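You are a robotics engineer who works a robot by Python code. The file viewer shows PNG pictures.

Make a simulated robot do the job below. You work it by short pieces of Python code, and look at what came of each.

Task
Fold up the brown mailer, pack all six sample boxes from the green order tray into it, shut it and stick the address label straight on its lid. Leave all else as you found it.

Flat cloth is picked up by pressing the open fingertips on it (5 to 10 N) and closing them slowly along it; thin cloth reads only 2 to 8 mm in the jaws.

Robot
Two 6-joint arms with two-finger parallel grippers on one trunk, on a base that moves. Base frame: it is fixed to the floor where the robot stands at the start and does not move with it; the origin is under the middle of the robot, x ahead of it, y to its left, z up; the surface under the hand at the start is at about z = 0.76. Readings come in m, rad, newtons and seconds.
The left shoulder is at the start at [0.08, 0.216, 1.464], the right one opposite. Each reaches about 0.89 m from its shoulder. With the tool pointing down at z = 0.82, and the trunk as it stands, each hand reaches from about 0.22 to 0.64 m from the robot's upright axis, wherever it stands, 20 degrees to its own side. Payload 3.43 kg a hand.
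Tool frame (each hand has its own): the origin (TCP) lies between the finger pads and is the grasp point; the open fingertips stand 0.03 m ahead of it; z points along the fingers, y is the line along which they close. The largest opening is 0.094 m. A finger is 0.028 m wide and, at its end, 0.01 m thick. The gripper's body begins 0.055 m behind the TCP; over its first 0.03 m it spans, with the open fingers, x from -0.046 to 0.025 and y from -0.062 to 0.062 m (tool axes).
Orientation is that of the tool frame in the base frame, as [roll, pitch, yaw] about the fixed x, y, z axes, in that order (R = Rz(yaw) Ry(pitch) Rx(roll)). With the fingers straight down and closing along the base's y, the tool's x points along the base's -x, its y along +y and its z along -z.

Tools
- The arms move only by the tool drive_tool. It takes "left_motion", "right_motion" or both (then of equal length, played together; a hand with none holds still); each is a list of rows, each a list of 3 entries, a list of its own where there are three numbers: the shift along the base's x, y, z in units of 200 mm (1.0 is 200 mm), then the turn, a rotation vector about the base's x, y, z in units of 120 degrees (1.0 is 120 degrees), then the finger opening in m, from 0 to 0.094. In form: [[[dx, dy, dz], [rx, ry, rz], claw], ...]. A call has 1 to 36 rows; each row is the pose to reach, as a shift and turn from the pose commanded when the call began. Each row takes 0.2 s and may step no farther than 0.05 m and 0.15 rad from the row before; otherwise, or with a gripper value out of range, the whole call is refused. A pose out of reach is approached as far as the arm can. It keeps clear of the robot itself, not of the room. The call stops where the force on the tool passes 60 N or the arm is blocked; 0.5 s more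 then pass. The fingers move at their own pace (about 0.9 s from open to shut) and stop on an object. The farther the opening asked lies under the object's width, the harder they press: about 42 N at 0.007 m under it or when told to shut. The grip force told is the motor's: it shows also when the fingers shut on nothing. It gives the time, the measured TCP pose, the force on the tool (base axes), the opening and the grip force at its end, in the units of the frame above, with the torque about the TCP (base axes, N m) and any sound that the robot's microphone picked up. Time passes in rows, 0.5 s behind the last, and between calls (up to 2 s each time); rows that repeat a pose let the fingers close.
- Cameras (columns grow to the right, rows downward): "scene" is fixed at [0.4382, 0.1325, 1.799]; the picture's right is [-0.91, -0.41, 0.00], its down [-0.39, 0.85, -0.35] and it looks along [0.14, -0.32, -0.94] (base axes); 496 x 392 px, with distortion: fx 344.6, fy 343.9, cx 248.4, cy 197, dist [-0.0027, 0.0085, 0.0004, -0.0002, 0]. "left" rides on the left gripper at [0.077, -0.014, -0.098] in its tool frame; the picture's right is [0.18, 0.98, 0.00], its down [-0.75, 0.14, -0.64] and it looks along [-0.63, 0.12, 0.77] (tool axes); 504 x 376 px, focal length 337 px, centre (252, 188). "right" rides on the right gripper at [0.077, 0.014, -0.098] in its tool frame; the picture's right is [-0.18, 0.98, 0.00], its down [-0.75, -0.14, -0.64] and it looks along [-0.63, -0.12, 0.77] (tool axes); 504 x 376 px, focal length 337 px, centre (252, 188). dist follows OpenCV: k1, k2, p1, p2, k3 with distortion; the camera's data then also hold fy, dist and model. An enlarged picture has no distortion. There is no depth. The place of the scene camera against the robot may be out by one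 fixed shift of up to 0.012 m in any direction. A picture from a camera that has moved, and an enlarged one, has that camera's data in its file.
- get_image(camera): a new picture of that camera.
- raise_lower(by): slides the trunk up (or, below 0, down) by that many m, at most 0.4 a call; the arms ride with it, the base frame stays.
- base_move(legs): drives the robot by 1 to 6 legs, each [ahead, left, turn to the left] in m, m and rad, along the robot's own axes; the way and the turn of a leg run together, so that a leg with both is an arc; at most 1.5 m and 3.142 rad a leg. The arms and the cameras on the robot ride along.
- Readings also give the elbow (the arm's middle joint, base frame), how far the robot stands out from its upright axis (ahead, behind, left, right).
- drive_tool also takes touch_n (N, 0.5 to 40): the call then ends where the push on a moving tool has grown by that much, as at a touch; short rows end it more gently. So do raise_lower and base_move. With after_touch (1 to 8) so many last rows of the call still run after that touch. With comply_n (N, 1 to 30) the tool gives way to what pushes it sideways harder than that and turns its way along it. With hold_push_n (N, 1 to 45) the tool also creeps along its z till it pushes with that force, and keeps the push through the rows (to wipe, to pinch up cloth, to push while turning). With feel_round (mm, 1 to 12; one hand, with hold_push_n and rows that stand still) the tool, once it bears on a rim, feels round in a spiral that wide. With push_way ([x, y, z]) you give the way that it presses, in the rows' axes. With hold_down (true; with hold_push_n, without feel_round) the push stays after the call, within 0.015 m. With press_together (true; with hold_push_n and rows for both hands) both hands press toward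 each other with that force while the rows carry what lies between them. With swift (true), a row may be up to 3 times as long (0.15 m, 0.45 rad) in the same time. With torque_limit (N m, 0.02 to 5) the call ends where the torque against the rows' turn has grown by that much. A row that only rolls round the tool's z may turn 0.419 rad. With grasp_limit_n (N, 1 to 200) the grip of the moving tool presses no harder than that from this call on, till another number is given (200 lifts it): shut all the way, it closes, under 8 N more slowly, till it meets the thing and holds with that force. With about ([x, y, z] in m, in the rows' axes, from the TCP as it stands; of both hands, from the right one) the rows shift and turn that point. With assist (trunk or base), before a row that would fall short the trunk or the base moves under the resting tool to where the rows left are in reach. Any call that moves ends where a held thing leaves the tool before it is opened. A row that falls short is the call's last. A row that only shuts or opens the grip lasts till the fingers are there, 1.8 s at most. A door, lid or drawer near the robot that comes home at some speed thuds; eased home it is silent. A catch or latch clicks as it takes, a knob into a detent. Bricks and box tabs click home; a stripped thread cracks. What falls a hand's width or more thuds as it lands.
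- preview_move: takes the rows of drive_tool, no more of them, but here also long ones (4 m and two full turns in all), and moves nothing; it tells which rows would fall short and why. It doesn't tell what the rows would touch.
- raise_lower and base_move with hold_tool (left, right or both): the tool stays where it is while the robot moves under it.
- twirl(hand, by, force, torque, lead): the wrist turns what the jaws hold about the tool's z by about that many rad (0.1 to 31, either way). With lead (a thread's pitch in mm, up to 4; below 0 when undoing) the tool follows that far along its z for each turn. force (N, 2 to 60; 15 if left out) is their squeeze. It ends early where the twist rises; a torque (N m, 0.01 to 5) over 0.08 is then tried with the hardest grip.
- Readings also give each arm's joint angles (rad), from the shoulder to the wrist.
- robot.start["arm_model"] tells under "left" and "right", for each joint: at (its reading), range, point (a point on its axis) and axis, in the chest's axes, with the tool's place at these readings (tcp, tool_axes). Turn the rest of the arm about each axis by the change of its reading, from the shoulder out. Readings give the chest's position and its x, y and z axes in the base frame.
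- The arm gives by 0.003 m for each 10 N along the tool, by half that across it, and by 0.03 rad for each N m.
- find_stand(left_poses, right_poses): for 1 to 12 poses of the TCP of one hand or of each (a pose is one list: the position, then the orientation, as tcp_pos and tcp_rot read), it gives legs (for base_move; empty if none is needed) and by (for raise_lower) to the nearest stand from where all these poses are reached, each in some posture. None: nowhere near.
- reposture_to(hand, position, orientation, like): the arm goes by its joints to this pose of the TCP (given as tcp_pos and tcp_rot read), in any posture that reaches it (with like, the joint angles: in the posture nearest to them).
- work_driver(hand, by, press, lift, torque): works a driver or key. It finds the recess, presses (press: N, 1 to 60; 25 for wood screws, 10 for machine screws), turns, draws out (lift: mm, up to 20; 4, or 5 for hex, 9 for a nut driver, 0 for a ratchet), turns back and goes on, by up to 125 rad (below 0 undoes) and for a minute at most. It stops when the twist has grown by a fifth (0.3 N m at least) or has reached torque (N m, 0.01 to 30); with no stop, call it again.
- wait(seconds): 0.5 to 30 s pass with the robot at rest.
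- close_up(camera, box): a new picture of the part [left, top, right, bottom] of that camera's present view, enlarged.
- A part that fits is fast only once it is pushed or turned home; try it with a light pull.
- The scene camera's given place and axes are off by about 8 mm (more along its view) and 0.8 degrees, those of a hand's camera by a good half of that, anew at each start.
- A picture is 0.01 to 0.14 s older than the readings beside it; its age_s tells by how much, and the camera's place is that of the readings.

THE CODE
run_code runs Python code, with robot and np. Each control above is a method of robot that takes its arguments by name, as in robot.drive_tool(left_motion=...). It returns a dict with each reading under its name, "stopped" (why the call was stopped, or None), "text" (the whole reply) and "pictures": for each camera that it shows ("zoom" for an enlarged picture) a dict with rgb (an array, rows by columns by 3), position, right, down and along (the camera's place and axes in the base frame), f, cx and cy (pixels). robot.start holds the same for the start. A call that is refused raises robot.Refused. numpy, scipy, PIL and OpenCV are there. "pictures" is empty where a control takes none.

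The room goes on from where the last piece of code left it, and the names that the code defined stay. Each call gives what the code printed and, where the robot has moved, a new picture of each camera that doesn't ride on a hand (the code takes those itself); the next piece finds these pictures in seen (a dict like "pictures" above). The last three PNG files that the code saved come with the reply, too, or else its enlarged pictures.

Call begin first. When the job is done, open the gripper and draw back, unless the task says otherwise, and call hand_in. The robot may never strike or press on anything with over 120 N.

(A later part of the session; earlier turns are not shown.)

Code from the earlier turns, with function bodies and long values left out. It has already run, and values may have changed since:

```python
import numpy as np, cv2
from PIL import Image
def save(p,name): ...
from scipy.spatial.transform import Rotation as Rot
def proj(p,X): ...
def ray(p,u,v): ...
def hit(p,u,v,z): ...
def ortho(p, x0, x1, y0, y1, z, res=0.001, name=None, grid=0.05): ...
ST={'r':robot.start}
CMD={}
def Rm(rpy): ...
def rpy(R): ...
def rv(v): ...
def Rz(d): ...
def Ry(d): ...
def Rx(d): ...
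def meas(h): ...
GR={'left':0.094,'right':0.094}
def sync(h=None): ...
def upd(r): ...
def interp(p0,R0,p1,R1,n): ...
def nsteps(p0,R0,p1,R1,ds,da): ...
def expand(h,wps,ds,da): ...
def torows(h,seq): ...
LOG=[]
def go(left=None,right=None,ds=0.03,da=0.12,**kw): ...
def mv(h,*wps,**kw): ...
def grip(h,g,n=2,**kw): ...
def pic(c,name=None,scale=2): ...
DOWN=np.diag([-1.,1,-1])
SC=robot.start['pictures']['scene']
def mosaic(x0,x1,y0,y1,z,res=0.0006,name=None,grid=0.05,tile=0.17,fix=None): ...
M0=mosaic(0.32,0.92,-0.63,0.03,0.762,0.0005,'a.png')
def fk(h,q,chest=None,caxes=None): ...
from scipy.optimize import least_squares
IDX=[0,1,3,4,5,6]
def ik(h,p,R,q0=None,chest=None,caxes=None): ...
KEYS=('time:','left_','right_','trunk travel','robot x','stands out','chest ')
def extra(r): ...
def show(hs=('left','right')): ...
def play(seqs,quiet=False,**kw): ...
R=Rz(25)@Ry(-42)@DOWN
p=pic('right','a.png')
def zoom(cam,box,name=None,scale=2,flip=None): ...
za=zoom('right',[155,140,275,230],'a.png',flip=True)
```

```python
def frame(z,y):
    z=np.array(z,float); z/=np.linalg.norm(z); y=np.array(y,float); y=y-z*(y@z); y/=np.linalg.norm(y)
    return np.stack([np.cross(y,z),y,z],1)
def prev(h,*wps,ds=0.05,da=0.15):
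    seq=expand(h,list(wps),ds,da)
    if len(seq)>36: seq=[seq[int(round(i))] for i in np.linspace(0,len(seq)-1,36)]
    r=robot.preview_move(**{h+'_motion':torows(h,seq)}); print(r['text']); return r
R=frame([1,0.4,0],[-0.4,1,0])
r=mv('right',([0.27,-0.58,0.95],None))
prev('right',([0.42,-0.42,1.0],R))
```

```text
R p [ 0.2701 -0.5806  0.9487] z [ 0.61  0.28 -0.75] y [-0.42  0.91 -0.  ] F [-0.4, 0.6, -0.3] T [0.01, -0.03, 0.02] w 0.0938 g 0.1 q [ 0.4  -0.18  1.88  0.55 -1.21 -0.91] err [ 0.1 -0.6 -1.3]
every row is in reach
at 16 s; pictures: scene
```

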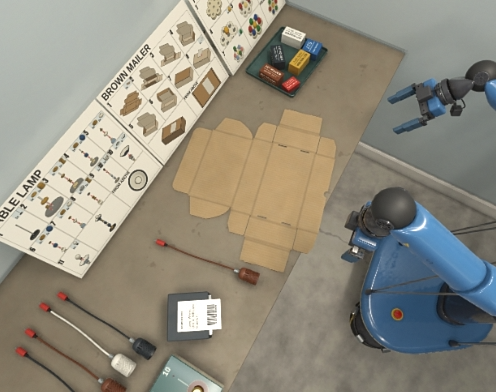

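```python
def tool_ortho(p,h,ax,name,span=(-0.24,0.05,-0.11,0.11),res=0.0003,off=0):
    P0,R=meas(h)
    zs=np.arange(span[0],span[1],res); ws=np.arange(span[3],span[2],-res)
    Z,W=np.meshgrid(zs,ws)
    P=P0+Z[...,None]*R[:,2]+W[...,None]*R[:,ax]+off*R[:,1-ax]
    uv=proj(p,P).astype(np.float32); im=cv2.remap(p['rgb'],uv[...,0],uv[...,1],cv2.INTER_CUBIC)
    for z in np.arange(-0.24,0.051,0.02):
        c=int((z-span[0])/res); cv2.putText(im,'%d'%round(z*1000),(c-10,12),0,0.4,(255,0,0),1)
        for w in np.arange(-0.1,0.101,0.02):
            cv2.drawMarker(im,(c,int((span[3]-w)/res)),(255,0,0),cv2.MARKER_CROSS,5,1)
    for w in np.arange(-0.1,0.101,0.02): cv2.putText(im,'%d'%round(w*1000),(2,int((span[3]-w)/res)),0,0.4,(255,0,0),1)
    Image.fromarray(im).save(name)
def zat(cam,X,half,name=None,flip=False,scale=2):
    p=SC if cam=='scene' else pic(cam)
    uv=proj(p,np.array(X,float)); W,H=(496,392) if cam=='scene' else (504,376)
    u=np.clip(uv[0],half,W-half); v=np.clip(uv[1],half*0.78,H-half*0.78)
    return zoom(cam,[u-half,v-half*0.78,u+half,v+half*0.78],name,scale,flip)
R=frame([1,0,0],[0,1,0])
r=mv('left',([0.40,-0.05,1.08],Ry(-40)@DOWN),([0.47,0.13,1.2],R))
P0,R0=meas('left')
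p=zat('scene',P0-0.09*R0[:,2],95); tool_ortho(p,'left',1,'a.png')
r=mv('left',(None,frame([1,0,0],[0,0,-1])))
P0,R0=meas('left')
p=zat('scene',P0-0.09*R0[:,2],95); tool_ortho(p,'left',0,'b.png')
```

```text
L p [0.4718 0.1332 1.1988] z [ 1.  0. -0.] y [-0.  1.  0.] F [0.4, -0.8, -0.2] T [0.0, 0.01, 0.03] w 0.0944 g 0.1 q [ 0.52  0.28  1.64  1.02 -0.63 -0.93] err [ 1.8  3.2 -1.2]
L p [0.4702 0.1308 1.1997] z [ 1. -0. -0.] y [-0. -0. -1.] F [-0.4, -0.6, -0.2] T [-0.02, -0.02, 0.0] w 0.0944 g 0.1 q [ 0.52  0.28  1.64  1.04 -0.62  0.63] err [ 0.2  0.8 -0.3]
at 23 s; pictures: scene, a.png, b.png
```

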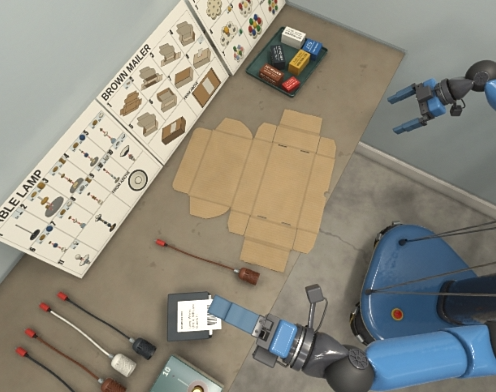

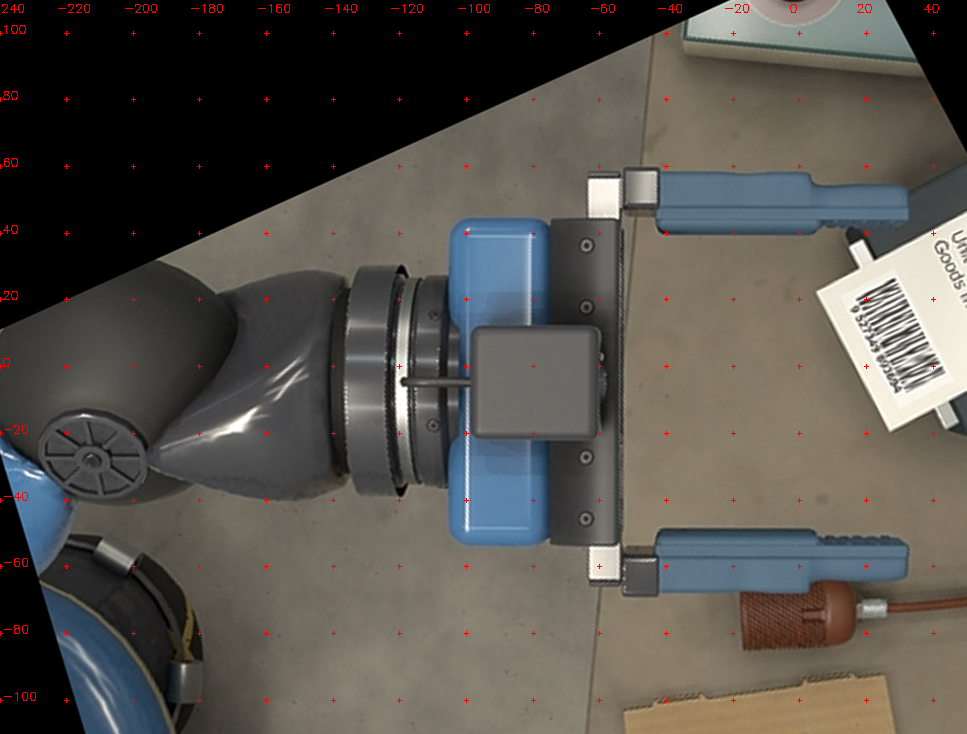

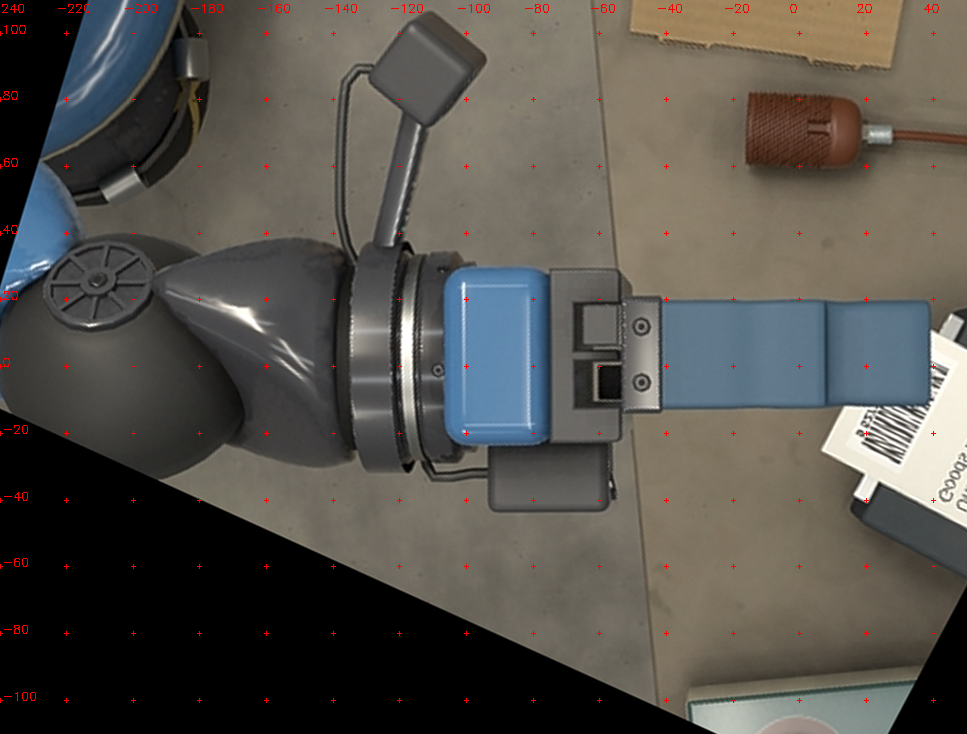

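```python
mv('left',(None,frame([1,0,0],[0,1,0])),([0.36,-0.02,1.03],Ry(-40)@DOWN),([0.33,-0.05,0.96],DOWN),quiet=True)
mv('right',([0.33,-0.57,0.96],DOWN),quiet=True)
r=upd(robot.base_move(legs=[[0.16,0,0]])); sync(); show()
CAL=[]
def calshot(h):
    robot.wait(seconds=0.5)
    r=robot.get_image(camera=h); p=r['pictures'][h]; CAL.append((h,p)); return p
for pos,R in [([0.50,-0.25,0.95],DOWN),([0.52,-0.25,0.93],Rz(-60)@DOWN),([0.50,-0.32,0.93],Rz(60)@DOWN),([0.50,-0.22,0.93],Rz(-130)@DOWN),([0.52,-0.25,0.93],Rz(-130)@Ry(-20)@DOWN),([0.5,-0.25,0.93],Rz(130)@DOWN),([0.55,-0.22,0.95],Ry(-20)@DOWN),([0.46,-0.22,0.90],Ry(12)@DOWN)]:
    q,e=ik('left',np.array(pos),R)
    if np.dot(R[:,0],meas('left')[1][:,0])<-0.1 or (R[0,0]>0 and meas('left')[1][0,0]>0 and R[1,0]*meas('left')[1][1,0]<0):
        r=mv('left',(None,DOWN),quiet=True)
    r=mv('left',(pos,R),quiet=True); calshot('left')
mv('left',([0.45,-0.05,0.96],DOWN))
Image.fromarray(np.vstack([np.hstack([c[1]['rgb'] for c in CAL[i:i+4]]) for i in (0,4)])).save('a.png')
```

```text
L p [ 0.4929 -0.0505  0.96  ] z [-0.  0. -1.] y [0. 1. 0.] F [0.6, -0.3, -0.1] T [0.0, -0.01, 0.0] w 0.0944 g 0.1 q [ 0.09  0.29  1.52 -0.   -1.81 -0.1 ] err [0. 0. 0.]
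R p [ 0.4936 -0.5711  0.9608] z [-0. -0. -1.] y [ 0.  1. -0.] F [0.6, -0.3, -0.3] T [0.02, -0.01, 0.0] w 0.0938 g 0.0 q [ 0.1   0.29  1.52 -0.   -1.81 -0.1 ] err [0. 0. 0.]
L p [ 0.452  -0.0503  0.9603] z [-0.  0. -1.] y [-0.  1.  0.] F [0.3, -0.4, 0.6] T [-0.03, 0.0, 0.01] w 0.0944 g 0.1 q [ 0.11  0.17  1.68  0.   -1.85 -0.1 ] err [ 2.  -0.3  0.3]
at 71 s; pictures: scene
```

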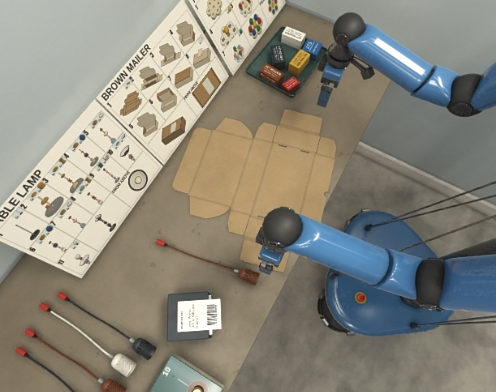

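```python
for pos,R in [([0.50,-0.37,0.95],DOWN),([0.52,-0.37,0.93],Rz(60)@DOWN),([0.50,-0.30,0.93],Rz(-60)@DOWN),([0.50,-0.40,0.93],Rz(130)@DOWN),([0.52,-0.37,0.93],Rz(130)@Ry(-20)@DOWN),([0.5,-0.37,0.93],Rz(-130)@DOWN),([0.55,-0.40,0.95],Ry(-20)@DOWN),([0.46,-0.40,0.90],Ry(12)@DOWN)]:
    h='right'
    if np.dot(R[:,0],meas(h)[1][:,0])<-0.1 or (R[0,0]>0 and meas(h)[1][0,0]>0 and R[1,0]*meas(h)[1][1,0]<0):
        r=mv(h,(None,DOWN),quiet=True)
    r=mv(h,(pos,R),quiet=True); calshot(h)
mv('right',([0.38,-0.60,0.96],DOWN))
print(len(CAL))
im=np.vstack([np.hstack([c[1]['rgb'] for c in CAL[i:i+4]]) for i in (0,4,8,12)])
Image.fromarray(im).resize((1200,895)).save('a.png')
```

```text
R p [ 0.3817 -0.5993  0.959 ] z [-0.  0. -1.] y [-0.  1.  0.] F [0.3, -0.1, 0.6] T [0.01, -0.02, -0.03] w 0.0938 g 0.0 q [ 0.22 -0.01  1.89  0.   -1.88 -0.22] err [ 1.7  0.7 -1. ]
16
at 110 s; pictures: scene, a.png
```

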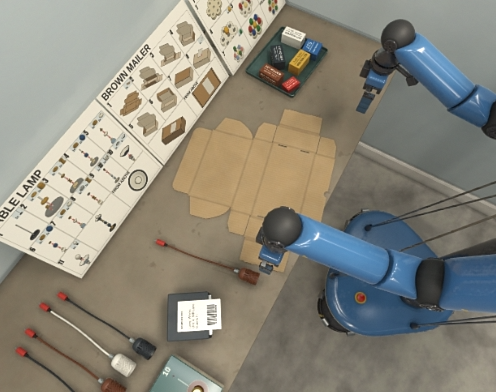

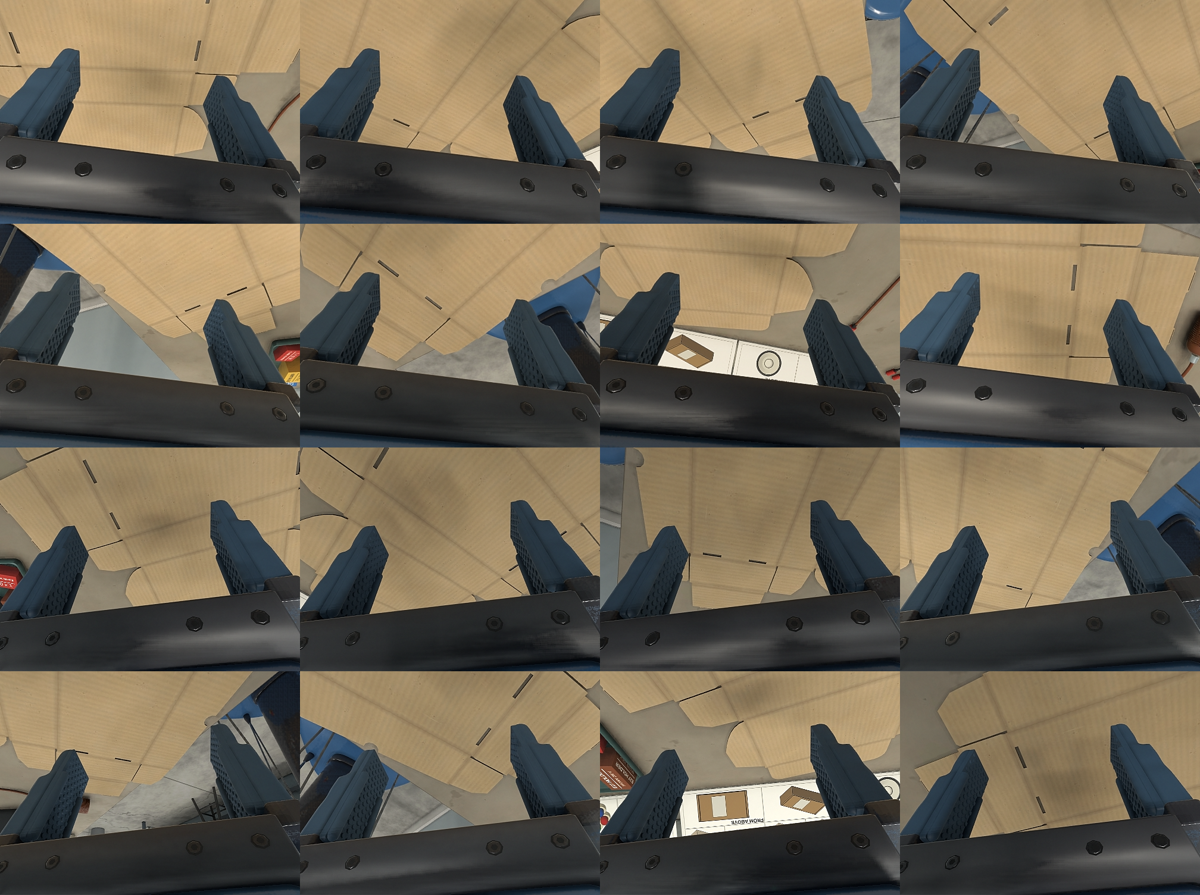

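```python
from scipy.spatial import cKDTree
from scipy import ndimage as ndi
def contours(rgb,mask=None,up=3):
    f=rgb.astype(np.float32)
    c=f[...,0]-f[...,2]
    chrom=c/(f.sum(2)+20)
    card=(chrom>0.13)&(f[...,1]>0.68*f[...,0])&(f[...,0]>90)
    card=ndi.binary_opening(card,iterations=1)
    lab,n=ndi.label(card); sz=ndi.sum(card,lab,range(1,n+1)); card=np.isin(lab,1+np.where(sz>400)[0])
    core=ndi.binary_erosion(card,iterations=3).astype(np.float32)
    lev=cv2.GaussianBlur(c*core,(0,0),8)/(cv2.GaussianBlur(core,(0,0),8)+1e-6)
    s=c/(lev+1e-3); s[~ndi.binary_dilation(card,iterations=4)]=0
    S=cv2.resize(s,None,fx=up,fy=up,interpolation=cv2.INTER_LINEAR)
    cs,_=cv2.findContours((S>0.6).astype(np.uint8),cv2.RETR_LIST,cv2.CHAIN_APPROX_NONE)
    pts=np.vstack([k[:,0,:] for k in cs if len(k)>30]).astype(float); pts=(pts+0.5)/up-0.5
    H,W=c.shape; ok=(pts[:,0]>3)&(pts[:,0]<W-4)&(pts[:,1]>3)&(pts[:,1]<H-4)
    if mask is not None: ok&=~mask[np.clip(pts[:,1].round().astype(int),0,H-1),np.clip(pts[:,0].round().astype(int),0,W-1)]
    return pts[ok]
GM={}
for h in ('left','right'):
    st=np.stack([p['rgb'].astype(float) for k,p in CAL if k==h]); 
    m=(st[...,0].max(0)<110)|((st[...,0]-st[...,2]).max(0)<20)
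    GM[h]=ndi.binary_dilation(ndi.binary_opening(m,iterations=2),iterations=6)
CP=[contours(p['rgb'],GM[h])[::4] for h,p in CAL]
ref=contours(M0,up=1)
refP=np.c_[0.92-ref[:,1]*0.0005,0.03-ref[:,0]*0.0005,np.full(len(ref),0.762)]
refP=refP[(refP[:,0]<0.876)&(refP[:,1]<-0.02)]
refD=refP-SC['position']; refD/=np.linalg.norm(refD,axis=1)[:,None]
def axes(p): return np.stack([p['right'],p['down'],p['along']],1)
def backproj(p,uv,x,z):
    A=axes(p); pos=p['position']+A@x[:3]; A2=A@rv(x[3:])
    d=np.c_[(uv[:,0]-p['cx'])/p['f'],(uv[:,1]-p['cy'])/p['f'],np.ones(len(uv))]@A2.T
    return (pos+d*((z-pos[2])/d[:,2])[:,None])[:,:2]
AS=axes(SC)
def refxy(x,z):
    pos=SC['position']+AS@x[:3]; d=refD@(AS@rv(x[3:])@AS.T).T
    return (pos+d*((z-pos[2])/d[:,2])[:,None])[:,:2]
X=np.zeros(19); X[18]=0.763
sig=np.r_[[0.006]*3,[0.01]*3,[0.003]*3,[0.006]*3,[0.003]*3,[0.006]*3]
def allpts(X): return np.vstack([backproj(p,c,X[6:12] if h=='left' else X[12:18],X[18]) for (h,p),c in zip(CAL,CP)])
for it,thr in enumerate([0.025,0.02,0.015,0.012,0.01,0.008,0.006,0.005,0.004,0.003,0.003,0.002,0.002,0.002,0.002]):
    Rf=refxy(X[:6],X[18]); T=cKDTree(Rf); P=allpts(X); d,j=T.query(P); ok=d<thr
    _,nb=T.query(Rf[j[ok]],k=7); Q=Rf[nb]; Q=Q-Q.mean(1,keepdims=True); N=np.linalg.svd(Q)[2][:,1,:]
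    def f(X):
        e=((allpts(X)[ok]-refxy(X[:6],X[18])[j[ok]])*N).sum(1)/0.003
        return np.r_[e,X[:18]/sig]
    X=least_squares(f,X,loss='soft_l1',f_scale=0.3,x_scale=0.005,max_nfev=8).x
    print(it,ok.mean().round(2),np.median(d).round(5))
print(np.round(X[:18].reshape(3,6)*1000,1),X[18])
im=np.full((1200,1320,3),255,np.uint8)
for P,c in ((allpts(X),(255,0,0)),(refxy(X[:6],X[18]),(0,0,255))):
    r_=((0.92-P[:,0])/0.0005).astype(int); c_=((0.03-P[:,1])/0.0005).astype(int); o=(r_>=0)&(r_<1200)&(c_>=0)&(c_<1320); im[r_[o],c_[o]]=c
Image.fromarray(im).save('a.png')
```

```text
0 0.9 0.00297
1 0.89 0.00086
2 0.88 0.00069
3 0.87 0.00065
4 0.87 0.00063
5 0.86 0.00063
6 0.85 0.00063
7 0.84 0.00063
8 0.84 0.00062
9 0.83 0.00062
10 0.83 0.00062
11 0.8 0.00062
12 0.79 0.00062
13 0.79 0.00062
14 0.79 0.00062
[[-10.4   4.2  -1.7   1.7   9.8  -1.7]
 [  2.2   3.2   2.4   4.2   2.9  -4. ]
 [  4.3   0.1   1.1   0.7   1.3   1.8]] 0.7635579400838074
at 110 s; pictures: a.png
```

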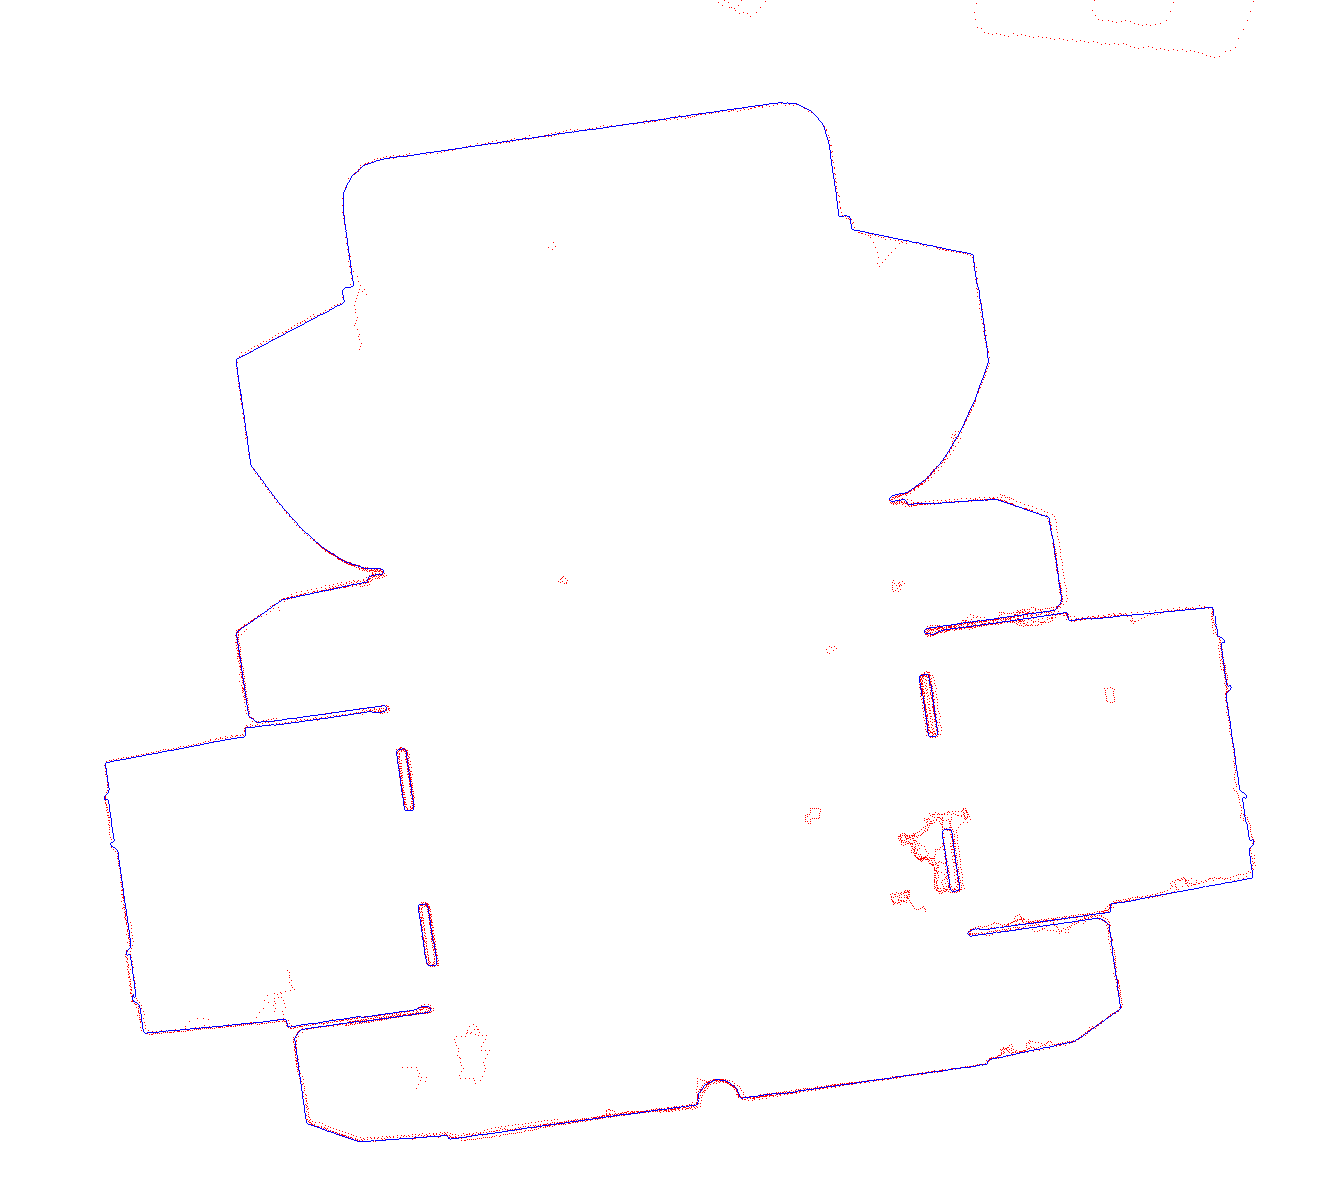

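```python
Dg=np.array([0.4738,0.1287,1.1988])-SC['position']; Dg/=np.linalg.norm(Dg)
for it in range(6):
    Rf=refxy(X[:6],X[18]); T=cKDTree(Rf); P=allpts(X); d,j=T.query(P); ok=d<0.002
    _,nb=T.query(Rf[j[ok]],k=7); Q=Rf[nb]; Q=Q-Q.mean(1,keepdims=True); N=np.linalg.svd(Q)[2][:,1,:]
    def f(X):
        e=((allpts(X)[ok]-refxy(X[:6],X[18])[j[ok]])*N).sum(1)/0.003
        pos=SC['position']+AS@X[:3]; dd=AS@rv(X[3:6])@AS.T@Dg; g=(pos+dd*(1.1988-pos[2])/dd[2])[:2]-[0.4718,0.1332]
        return np.r_[e,X[:18]/sig,np.tile(g/0.004,30)]
    X=least_squares(f,X,loss='soft_l1',f_scale=0.3,x_scale=0.005,max_nfev=10).x
print(np.round(X[:18].reshape(3,6)*1000,1),X[18],np.median(d))
XC=X.copy()
NOM={'left':None,'right':None}
def fixp(p,cam,base=None):
    # base: un-zoomed picture of same camera at same pose (zoom axes are same as the camera's)
    q=dict(p); x={'scene':XC[:6],'left':XC[6:12],'right':XC[12:18]}[cam]
    A=axes(p); q['position']=p['position']+A@x[:3]; A2=A@rv(x[3:]); q['right'],q['down'],q['along']=A2.T
    q['cam']=cam
    return q
SCF=fixp(SC,'scene')
def pic(c,name=None,scale=2,flip=False):
    p=fixp(robot.get_image(camera=c)['pictures'][c],c)
    if name: savep(p['rgb'],name,scale,flip)
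    return p
def savep(rgb,name,scale=2,flip=False):
    im=Image.fromarray(rgb[::-1,::-1] if flip else rgb); im.resize((int(im.width*scale),int(im.height*scale)),Image.LANCZOS).save(name)
def zoom(cam,box,name=None,scale=2,flip=False):
    p=fixp(robot.close_up(camera=cam,box=[int(b) for b in box])['pictures']['zoom'],cam)
    if name: savep(p['rgb'],name,scale,flip)
    return p
mv('left',([0.40,0.0,0.96],DOWN),quiet=True)
def mos(o,ang,u0,u1,v0,v1,z,res=0.0005,name=None,grid=0.02,tile=0.17):
    us=np.arange(u1,u0,-res); vs=np.arange(v1,v0,-res); V,U=np.meshgrid(vs,us); R=Rz(ang)
    P=np.array([o[0],o[1],z])+U[...,None]*R[:,0]+V[...,None]*R[:,1]
    out=np.zeros(U.shape+(3,),np.uint8)
    nx=int(np.ceil((u1-u0)/tile)); ny=int(np.ceil((v1-v0)/tile))
    ri=np.linspace(0,U.shape[0],nx+1).astype(int); ci=np.linspace(0,U.shape[1],ny+1).astype(int)
    for i in range(nx):
        for j in range(ny):
            Q=P[ri[i]:ri[i+1],ci[j]:ci[j+1]]
            uv=proj(SC,Q.reshape(-1,3)[::7]); b=[max(0,uv[:,0].min()-5),max(0,uv[:,1].min()-5),min(496,uv[:,0].max()+5),min(392,uv[:,1].max()+5)]
            p=zoom('scene',b); uv=proj(p,Q).astype(np.float32)
            out[ri[i]:ri[i+1],ci[j]:ci[j+1]]=cv2.remap(p['rgb'],uv[...,0],uv[...,1],cv2.INTER_CUBIC)
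    raw=out.copy()
    if grid:
        for u in np.arange(np.ceil(u0/grid)*grid,u1,grid):
            r=int(round((u1-u)/res)); cv2.putText(out,'%d'%round(u*1000),(2,r+4),0,0.4,(255,0,0),1)
            for v in np.arange(np.ceil(v0/grid)*grid,v1,grid): cv2.drawMarker(out,(int(round((v1-v)/res)),r),(255,0,0),cv2.MARKER_CROSS,3,1)
        for v in np.arange(np.ceil(v0/grid)*grid,v1,grid): cv2.putText(out,'%d'%round(v*1000),(int(round((v1-v)/res))-14,12),0,0.35,(255,0,0),1)
    if name: Image.fromarray(out).save(name)
    return raw
Rf=refxy(X[:6],X[18])
sl=[]
for px in [(405,779),(427,934),(928,705),(950,860)]:
    c=np.array([0.92-px[1]*0.0005,0.03-px[0]*0.0005]); k=np.linalg.norm(Rf-c,axis=1)<0.0185; sl.append(Rf[k].mean(0))
sl=np.array(sl); print(sl)
o=sl.mean(0); dv=(sl[0]+sl[1]-sl[2]-sl[3])/2; ang=np.degrees(np.arctan2(-dv[0],dv[1])); print(o,ang,np.linalg.norm(dv),np.linalg.norm(sl[0]-sl[1]),np.linalg.norm(sl[2]-sl[3]))
M1=mos(o,ang,-0.16,0.37,-0.30,0.30,X[18],0.0005,'a.png')
```

```text
[[-6.3  5.7 -1.5  3.   6.3 -1.5]
 [ 2.1  3.1  2.4  4.1  3.4 -4.7]
 [ 4.3 -0.1  1.3  0.1  1.7  1.5]] 0.7635045039834628 0.0006167996678182067
[[ 0.52985707 -0.17279408]
 [ 0.45251781 -0.18378477]
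 [ 0.56710598 -0.43420804]
 [ 0.48971062 -0.44535736]]
[ 0.50979787 -0.30903606] 8.101043495677715 0.2641289977977046 0.07811630208068047 0.078194311647155
at 112 s; pictures: scene, a.png
```

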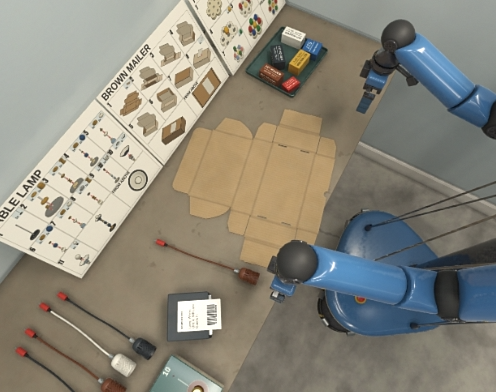

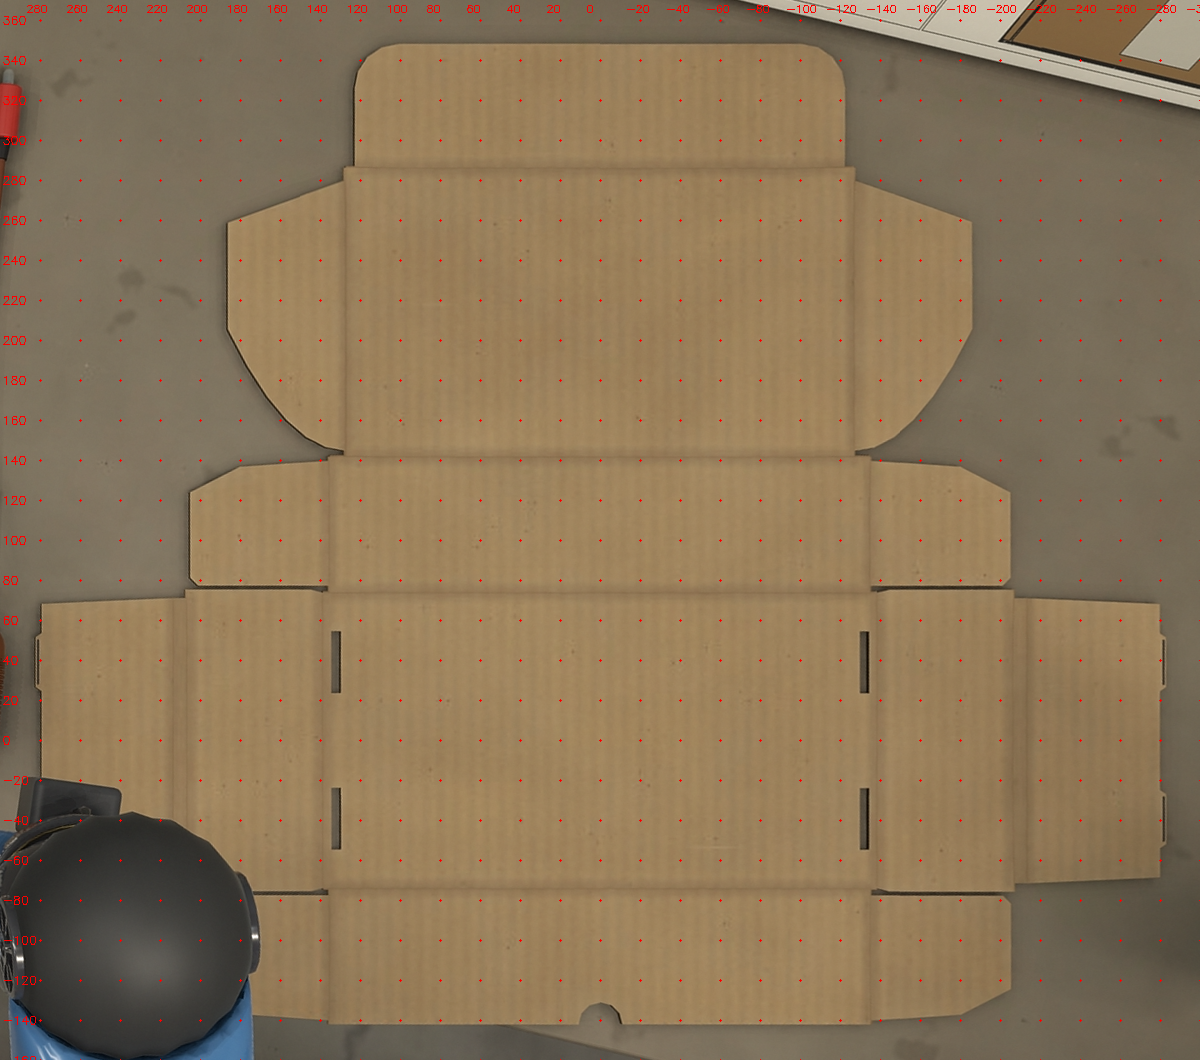

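```python
MB={'o':np.array([0.5098,-0.3090]),'ang':8.10,'zt':0.7605}
def W(u,v,w=0.0):
    return np.array([MB['o'][0],MB['o'][1],MB['zt']])+Rz(MB['ang'])@np.array([u,v,w])/1000.
def toM(P): return (np.asarray(P)-np.array([MB['o'][0],MB['o'][1],MB['zt']]))@Rz(MB['ang'])*1000
def RM(R): return Rz(MB['ang'])@R
def tip(h):
    p,R=meas(h); return p+0.03*R[:,2]
def T(u,v,w,R,g=None):
    R=RM(R); return (W(u,v,w)-0.03*R[:,2],R,g)
# panels: name:(parent, hinge point, hinge axis (positive = fold up/in), outline)
PAN={}
PAN['base']=(None,None,None,[(-74,-139),(74,-139),(74,139),(-74,139)])
PAN['F']=('base',(-74,0),(0,1),[(-74,-135.5),(-142,-135.5),(-142,-10),(-132,0),(-142,10),(-142,135.5),(-74,135.5)])
PAN['B']=('base',(74,0),(0,-1),[(74,-135.5),(142,-135.5),(142,135.5),(74,135.5)])
PAN['lid']=('B',(142,0),(0,-1),[(142,-127.5),(286,-127.5),(286,127.5),(142,127.5)])
PAN['tuck']=('lid',(286,0),(0,-1),[(286,-122.5),(326,-122.5),(342,-116),(348.5,-100),(348.5,100),(342,116),(326,122.5),(286,122.5)])
for s,n in ((1,'L'),(-1,'R')):
    ear=[(77.5,135.5),(77.5,201),(82,205),(124,205),(137,180),(139.5,135.5)]
    PAN['eF'+n]=('F',(0,s*135.5),(s,0),[(-a,s*b) for a,b in ear])
    PAN['eB'+n]=('B',(0,s*135.5),(s,0),[(a,s*b) for a,b in ear])
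    PAN['S'+n]=('base',(0,s*139),(s,0),[(-75.5,s*139),(-75.5,s*207),(75.5,s*207),(75.5,s*139)])
    PAN['T'+n]=('S'+n,(0,s*207),(s,0),[(-71.5,s*207),(-71.5,s*213.5),(71.5,s*213.5),(71.5,s*207)])
    PAN['I'+n]=('T'+n,(0,s*213.5),(s,0),[(a,s*b) for a,b in [(-71.5,213.5),(-68.5,280),(-53,280),(-51,283),(-27,283),(-25,280),(25,280),(27,283),(51,283),(53,280),(68.5,280),(71.5,213.5)]])
    PAN['D'+n]=('lid',(0,s*127.5),(s,0),[(a,s*b) for a,b in [(145,127.5),(147,138),(152,148),(160,157),(174,168),(188,177),(206,186),(259,186),(280,127.5)]])
ANG={k:0.0 for k in PAN}
def ptf(n,A=None):
    A=ANG if A is None else A
    par,hp,ax,_=PAN[n]
    if par is None: return np.eye(3),np.zeros(3)
    R,t=ptf(par,A); hp=np.array([hp[0],hp[1],1.5]); Ri=rv(np.radians(A[n])*np.array([ax[0],ax[1],0.]))
    return R@Ri, R@(hp-Ri@hp)+t
def PP(n,u,v,w=1.5,A=None):
    R,t=ptf(n,A); return R@np.array([u,v,w],float)+t
def overlay(p,name,scale=2,A=None,flip=False,only=None,w=1.5,pts=()):
    im=cv2.resize(p['rgb'],None,fx=scale,fy=scale,interpolation=cv2.INTER_CUBIC)
    for n in (only if only is not None else PAN):
        P=np.array([W(*PP(n,a,b,w,A)) for a,b in PAN[n][3]])
        if ((P-p['position'])@p['along']).min()<0.02: continue
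        uv=(proj(p,P)+0.5)*scale-0.5
        cv2.polylines(im,[np.round(uv*8).astype(np.int32)],True,(0,255,255),1,cv2.LINE_AA,3)
    for P in pts:
        uv=(proj(p,np.array(P))+0.5)*scale-0.5; cv2.drawMarker(im,tuple(int(x) for x in uv),(255,0,0),cv2.MARKER_CROSS,9,1)
    Image.fromarray(im[::-1,::-1] if flip else im).save(name)
def touch(h,d,n=3,ds=0.002,**kw):
    p,R=CMD[h]; r=mv(h,(p+np.asarray(d,float),R),ds=ds,touch_n=n,**kw); print('   tip M',np.round(toM(tip(h)),1)); return r
go(left=[T(-10,40,60,DOWN,0.0)],right=[T(-157,-100,60,DOWN,0.0)])
go(left=[T(-10,40,12,DOWN)],right=[T(-157,-100,10,DOWN)])
pic('right','a.png')
touch('left',[0,0,-0.016],3,ds=0.001)
```

```text
L p [ 0.4967 -0.2701  0.8497] z [-0.  0. -1.] y [-0.14  0.99  0.  ] F [-0.9, -0.4, 0.1] T [-0.02, 0.01, -0.03] w 0.0002 g 33.1 q [-0.37  0.43  0.96 -0.   -1.4   0.52] err [ 2.4  0.7 -0.8]
R p [ 0.3675 -0.4313  0.8507] z [-0. -0. -1.] y [-0.14  0.99 -0.  ] F [-0.4, 0.7, -0.3] T [0.01, -0.01, -0.01] w 0.0 g 32.3 q [-0.28 -0.04  1.58 -0.   -1.55  0.14] err [-1.  -1.2  0.2]
L p [ 0.497  -0.2717  0.8016] z [-0.  0. -1.] y [-0.14  0.99  0.  ] F [-0.8, -0.6, 0.1] T [0.0, 0.0, -0.01] w 0.0002 g 32.7 q [-0.37  0.53  0.63 -0.   -1.16  0.52] err [ 2.7 -0.9 -0.9]
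R p [ 0.3681 -0.4321  0.8016] z [ 0. -0. -1.] y [-0.14  0.99 -0.  ] F [0.6, -0.6, 0.2] T [0.03, 0.0, 0.01] w 0.0 g 32.7 q [-0.28 -0.    1.39 -0.   -1.38  0.14] err [-0.4 -2.   1.1]
L p [ 0.496  -0.271   0.7929] z [-0.  0. -1.] y [-0.14  0.99  0.  ] F [0.8, 1.1, 0.6] T [0.0, -0.03, -0.04] w 0.0002 g 32.7 q [-0.37  0.55  0.55 -0.   -1.11  0.52] err [0. 0. 0.]
STOPPED: stopped in row 11 (left hand): the force on the tool changed by as much as was asked; the commanded pose now lies on the row's line, as far along as the tool got
  > stopped in row 11 (left hand): the force on the tool changed by as much as was asked; the commanded pose now lies on the row's line, as far along as the tool got
   tip M [-8.3 39.6  2.4]
at 118 s; pictures: scene, a.png
```

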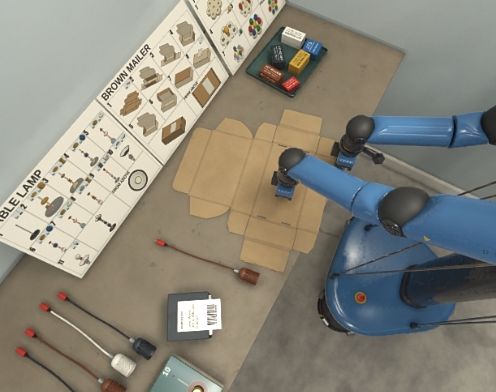

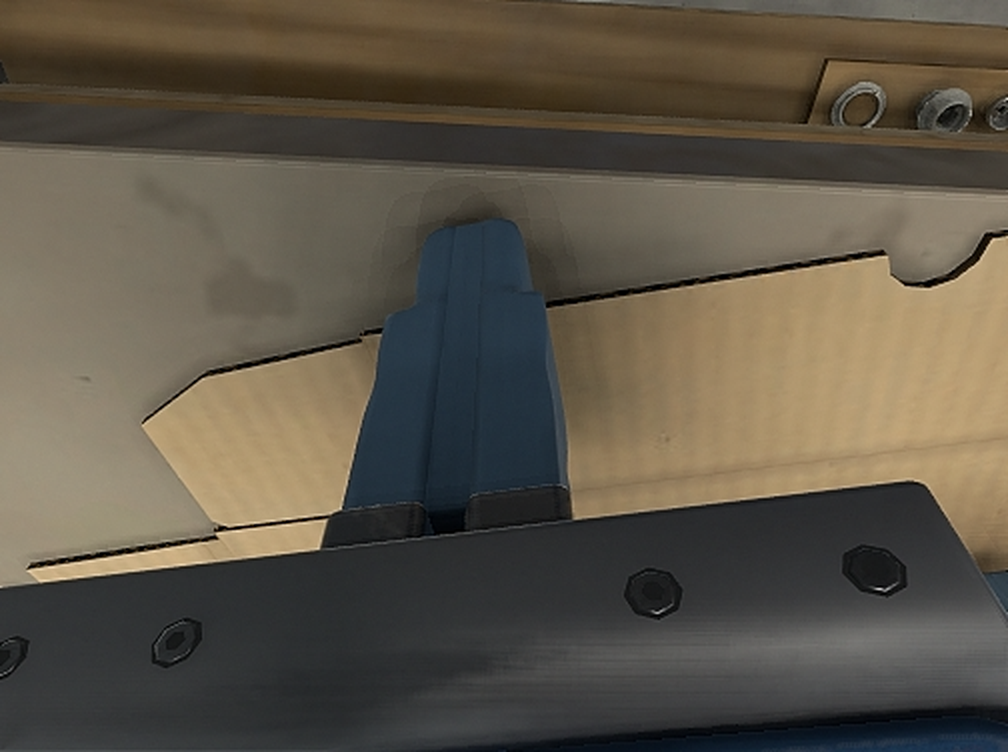

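```python
MB['zt']=0.760
go(left=[T(-10,40,25,DOWN)],right=[T(-161,-100,25,DOWN)],quiet=True)
r=upd(robot.raise_lower(by=-0.09,hold_tool='both')); sync(); show()
def hold(h,N=15,n=8):
    r=play({h:[(CMD[h][0],CMD[h][1],GR[h])]*n},hold_push_n=N,hold_down=True); print('   tip M',np.round(toM(tip(h)),1)); return r
go(left=[T(-10,40,6,DOWN)],right=[T(-161,-100,6,DOWN)],quiet=True)
hold('left',15,10)
touch('right',[0,0,-0.010],3,ds=0.001)
```

```text
L p [ 0.4937 -0.2715  0.816 ] z [-0.  0. -1.] y [-0.14  0.99  0.  ] F [0.1, 0.3, 0.5] T [0.0, 0.02, 0.0] w 0.0002 g 32.9 q [-0.37  0.38  1.21 -0.   -1.59  0.52] err [0. 0. 0.]
R p [ 0.3659 -0.4317  0.8149] z [ 0. -0. -1.] y [-0.14  0.99 -0.  ] F [-0.2, 0.2, 0.4] T [-0.03, -0.02, 0.05] w 0.0 g 32.0 q [-0.28 -0.06  1.77 -0.   -1.71  0.14] err [0. 0. 0.]
L p [ 0.4945 -0.2684  0.7928] z [ 0. -0. -1.] y [-0.14  0.99 -0.  ] F [-2.5, 2.4, 16.9] T [0.05, 0.18, 0.0] w 0.0002 g 32.9 q [-0.37  0.39  1.11  0.   -1.5   0.51] err [0. 0. 0.]
   tip M [-9.4 42.2  2.8]
R p [ 0.3624 -0.4315  0.7905] z [ 0.01 -0.   -1.  ] y [-0.14  0.99 -0.  ] F [0.2, 0.1, -0.4] T [0.01, 0.02, 0.01] w 0.0 g 32.5 q [-0.28 -0.06  1.69  0.   -1.63  0.14] err [0. 0. 0.]
STOPPED: stopped in row 9 (right hand): the force on the tool changed by as much as was asked; the commanded pose now lies on the row's line, as far along as the tool got
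  > stopped in row 9 (right hand): the force on the tool changed by as much as was asked; the commanded pose now lies on the row's line, as far along as the tool got
   tip M [-163.  -100.6    0.5]
at 126 s; pictures: scene
```

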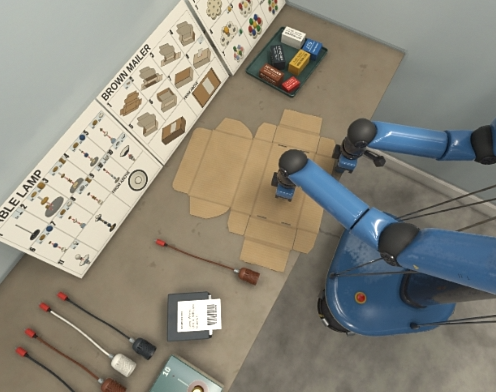

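```python
def dM(u,v,w): return Rz(MB['ang'])@np.array([u,v,w])/1000.
def st(h,n=3):
    r=play({h:[(CMD[h][0],CMD[h][1],GR[h])]*n},quiet=True); 
    F=np.array(r[h+'_force'])@Rz(MB['ang'])
    print(h,'tipM',np.round(toM(tip(h)),1),'cmd',np.round(toM(CMD[h][0]+0.03*CMD[h][1][:,2]),1),'F(M)',np.round(F,1),extra(r)[:-1] if len(extra(r))>1 else ''); return F
for u in (-159,-157,-155.5,-154):
    mv('right',T(u,-100,0.6,DOWN),ds=0.001,quiet=True); st('right')
print(ST['r']['text'])
zat('right',tip('right'),80,'a.png')
```

```text
right tipM [-159.3  -98.2    0.5] cmd [-159.  -100.     0.6] F(M) [-0.1 -0.4  2.3] 
right tipM [-157.2  -99.9   -0.9] cmd [-157.  -100.     0.6] F(M) [-3.7  0.3  5.4] 
right tipM [-156.9  -99.9   -0.9] cmd [-155.5 -100.     0.6] F(M) [-4.  -0.5  4.8] 
right tipM [-155.   -99.1    1.8] cmd [-154.  -100.     0.6] F(M) [-3.8 -0.1  5.2] 
time: 132.7
left_tcp_pos: [0.4945, -0.2684, 0.7928]
left_tcp_rot: [-3.137, 0.004, -2.998]
left_force: [-1.4, 1.6, 14.6]
left_mean force: [-2.25, 1.84, 15.26]
left_still pressing with: 15
left_ft_torque: [0.06, 0.14, -0.03]
left_gripper_width: 0.0002
left_grasp_force: 32.5
left_joint angles: [-0.367, 0.391, 0.0, 1.112, 0.003, -1.499, 0.508]
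left_elbow: [0.2006, -0.1546, 1.0563]
right_tcp_pos: [0.3706, -0.429, 0.7918]
right_tcp_rot: [3.137, -0.008, -2.999]
right_force: [-3.8, -0.6, 5.2]
right_mean force: [-3.43, -1.0, 4.8]
right_ft_torque: [-0.02, 0.07, -0.05]
right_gripper_width: 0.0
right_grasp_force: 32.6
right_joint angles: [-0.279, -0.026, 0.0, 1.655, 0.005, -1.639, 0.136]
right_elbow: [0.0687, -0.52, 1.0135]
right joints allow a turn about the tool's z of: [2.793, -3.142]
trunk travel left (down, up): [-0.708, 0.132]
robot x, y, heading: [-0.0387, -0.3045, 0.001]
stands out: [0.582, 0.373, 0.332, 0.335]
chest position: [-0.0414, -0.3091, 1.3773]
chest axes: [[1.0, 0.0002, 0.0023], [-0.0002, 1.0, -0.0001], [-0.0023, 0.0001, 1.0]]
at 133 s; pictures: scene, a.png
```

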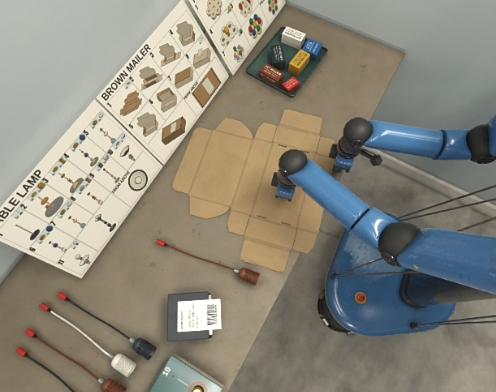

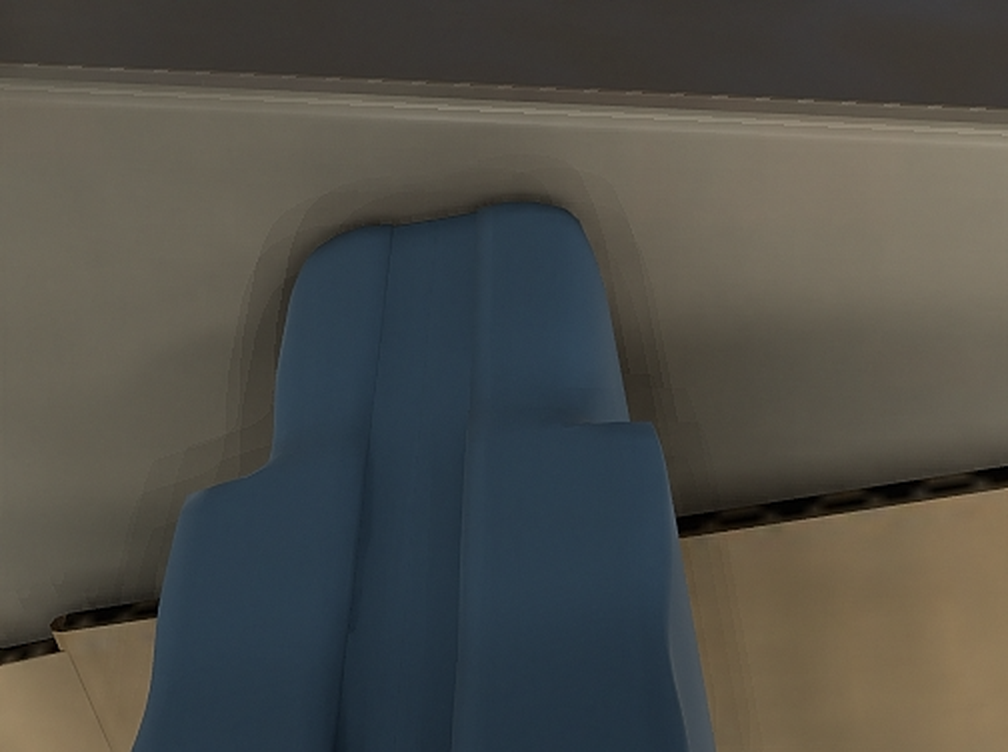

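```python
for u,w in ((-153,1.5),(-152,2.0),(-152,3),(-152,5),(-151.5,9)):
    mv('right',T(u,-100,w,DOWN),ds=0.001,quiet=True); st('right')
pic('right','a.png')
```

```text
right tipM [-154.6  -99.5    1.9] cmd [-153.  -100.     1.5] F(M) [-4.7  0.2  3.1] 
right tipM [-154.1  -99.6    0. ] cmd [-152. -100.    2.] F(M) [-6.  -1.6  3.3] 
right tipM [-153.7 -101.    -0.2] cmd [-152. -100.    3.] F(M) [-4.  -0.4  0.2] 
right tipM [-153.6 -101.1    1.8] cmd [-152. -100.    5.] F(M) [-3.6 -0.4 -0.9] 
right tipM [-152.1  -98.6    6.6] cmd [-151.5 -100.     9. ] F(M) [0.2 0.3 0.5]
at 140 s; pictures: scene, a.png
```

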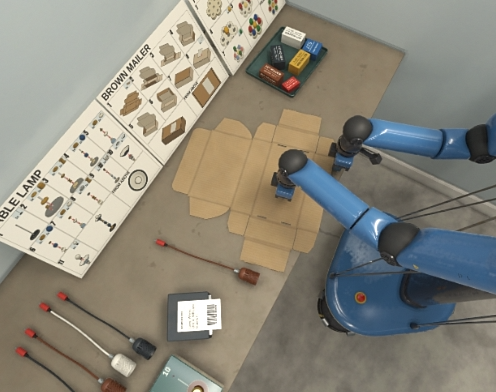

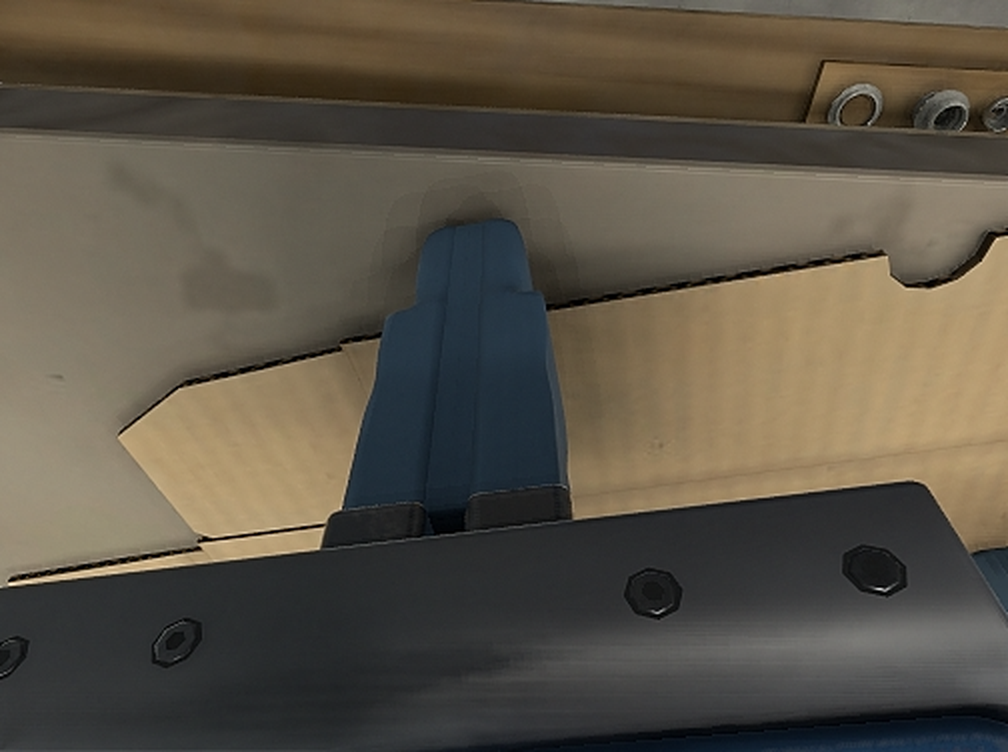

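```python
p=pic('right'); overlay(p,'a.png',w=3)
zoom('right',[40,130,220,290],'b.png')
p=zat('scene',W(-60,120,0),70); overlay(p,'c.png',w=3)
```

```text
at 140 s; pictures: a.png, b.png, c.png
```

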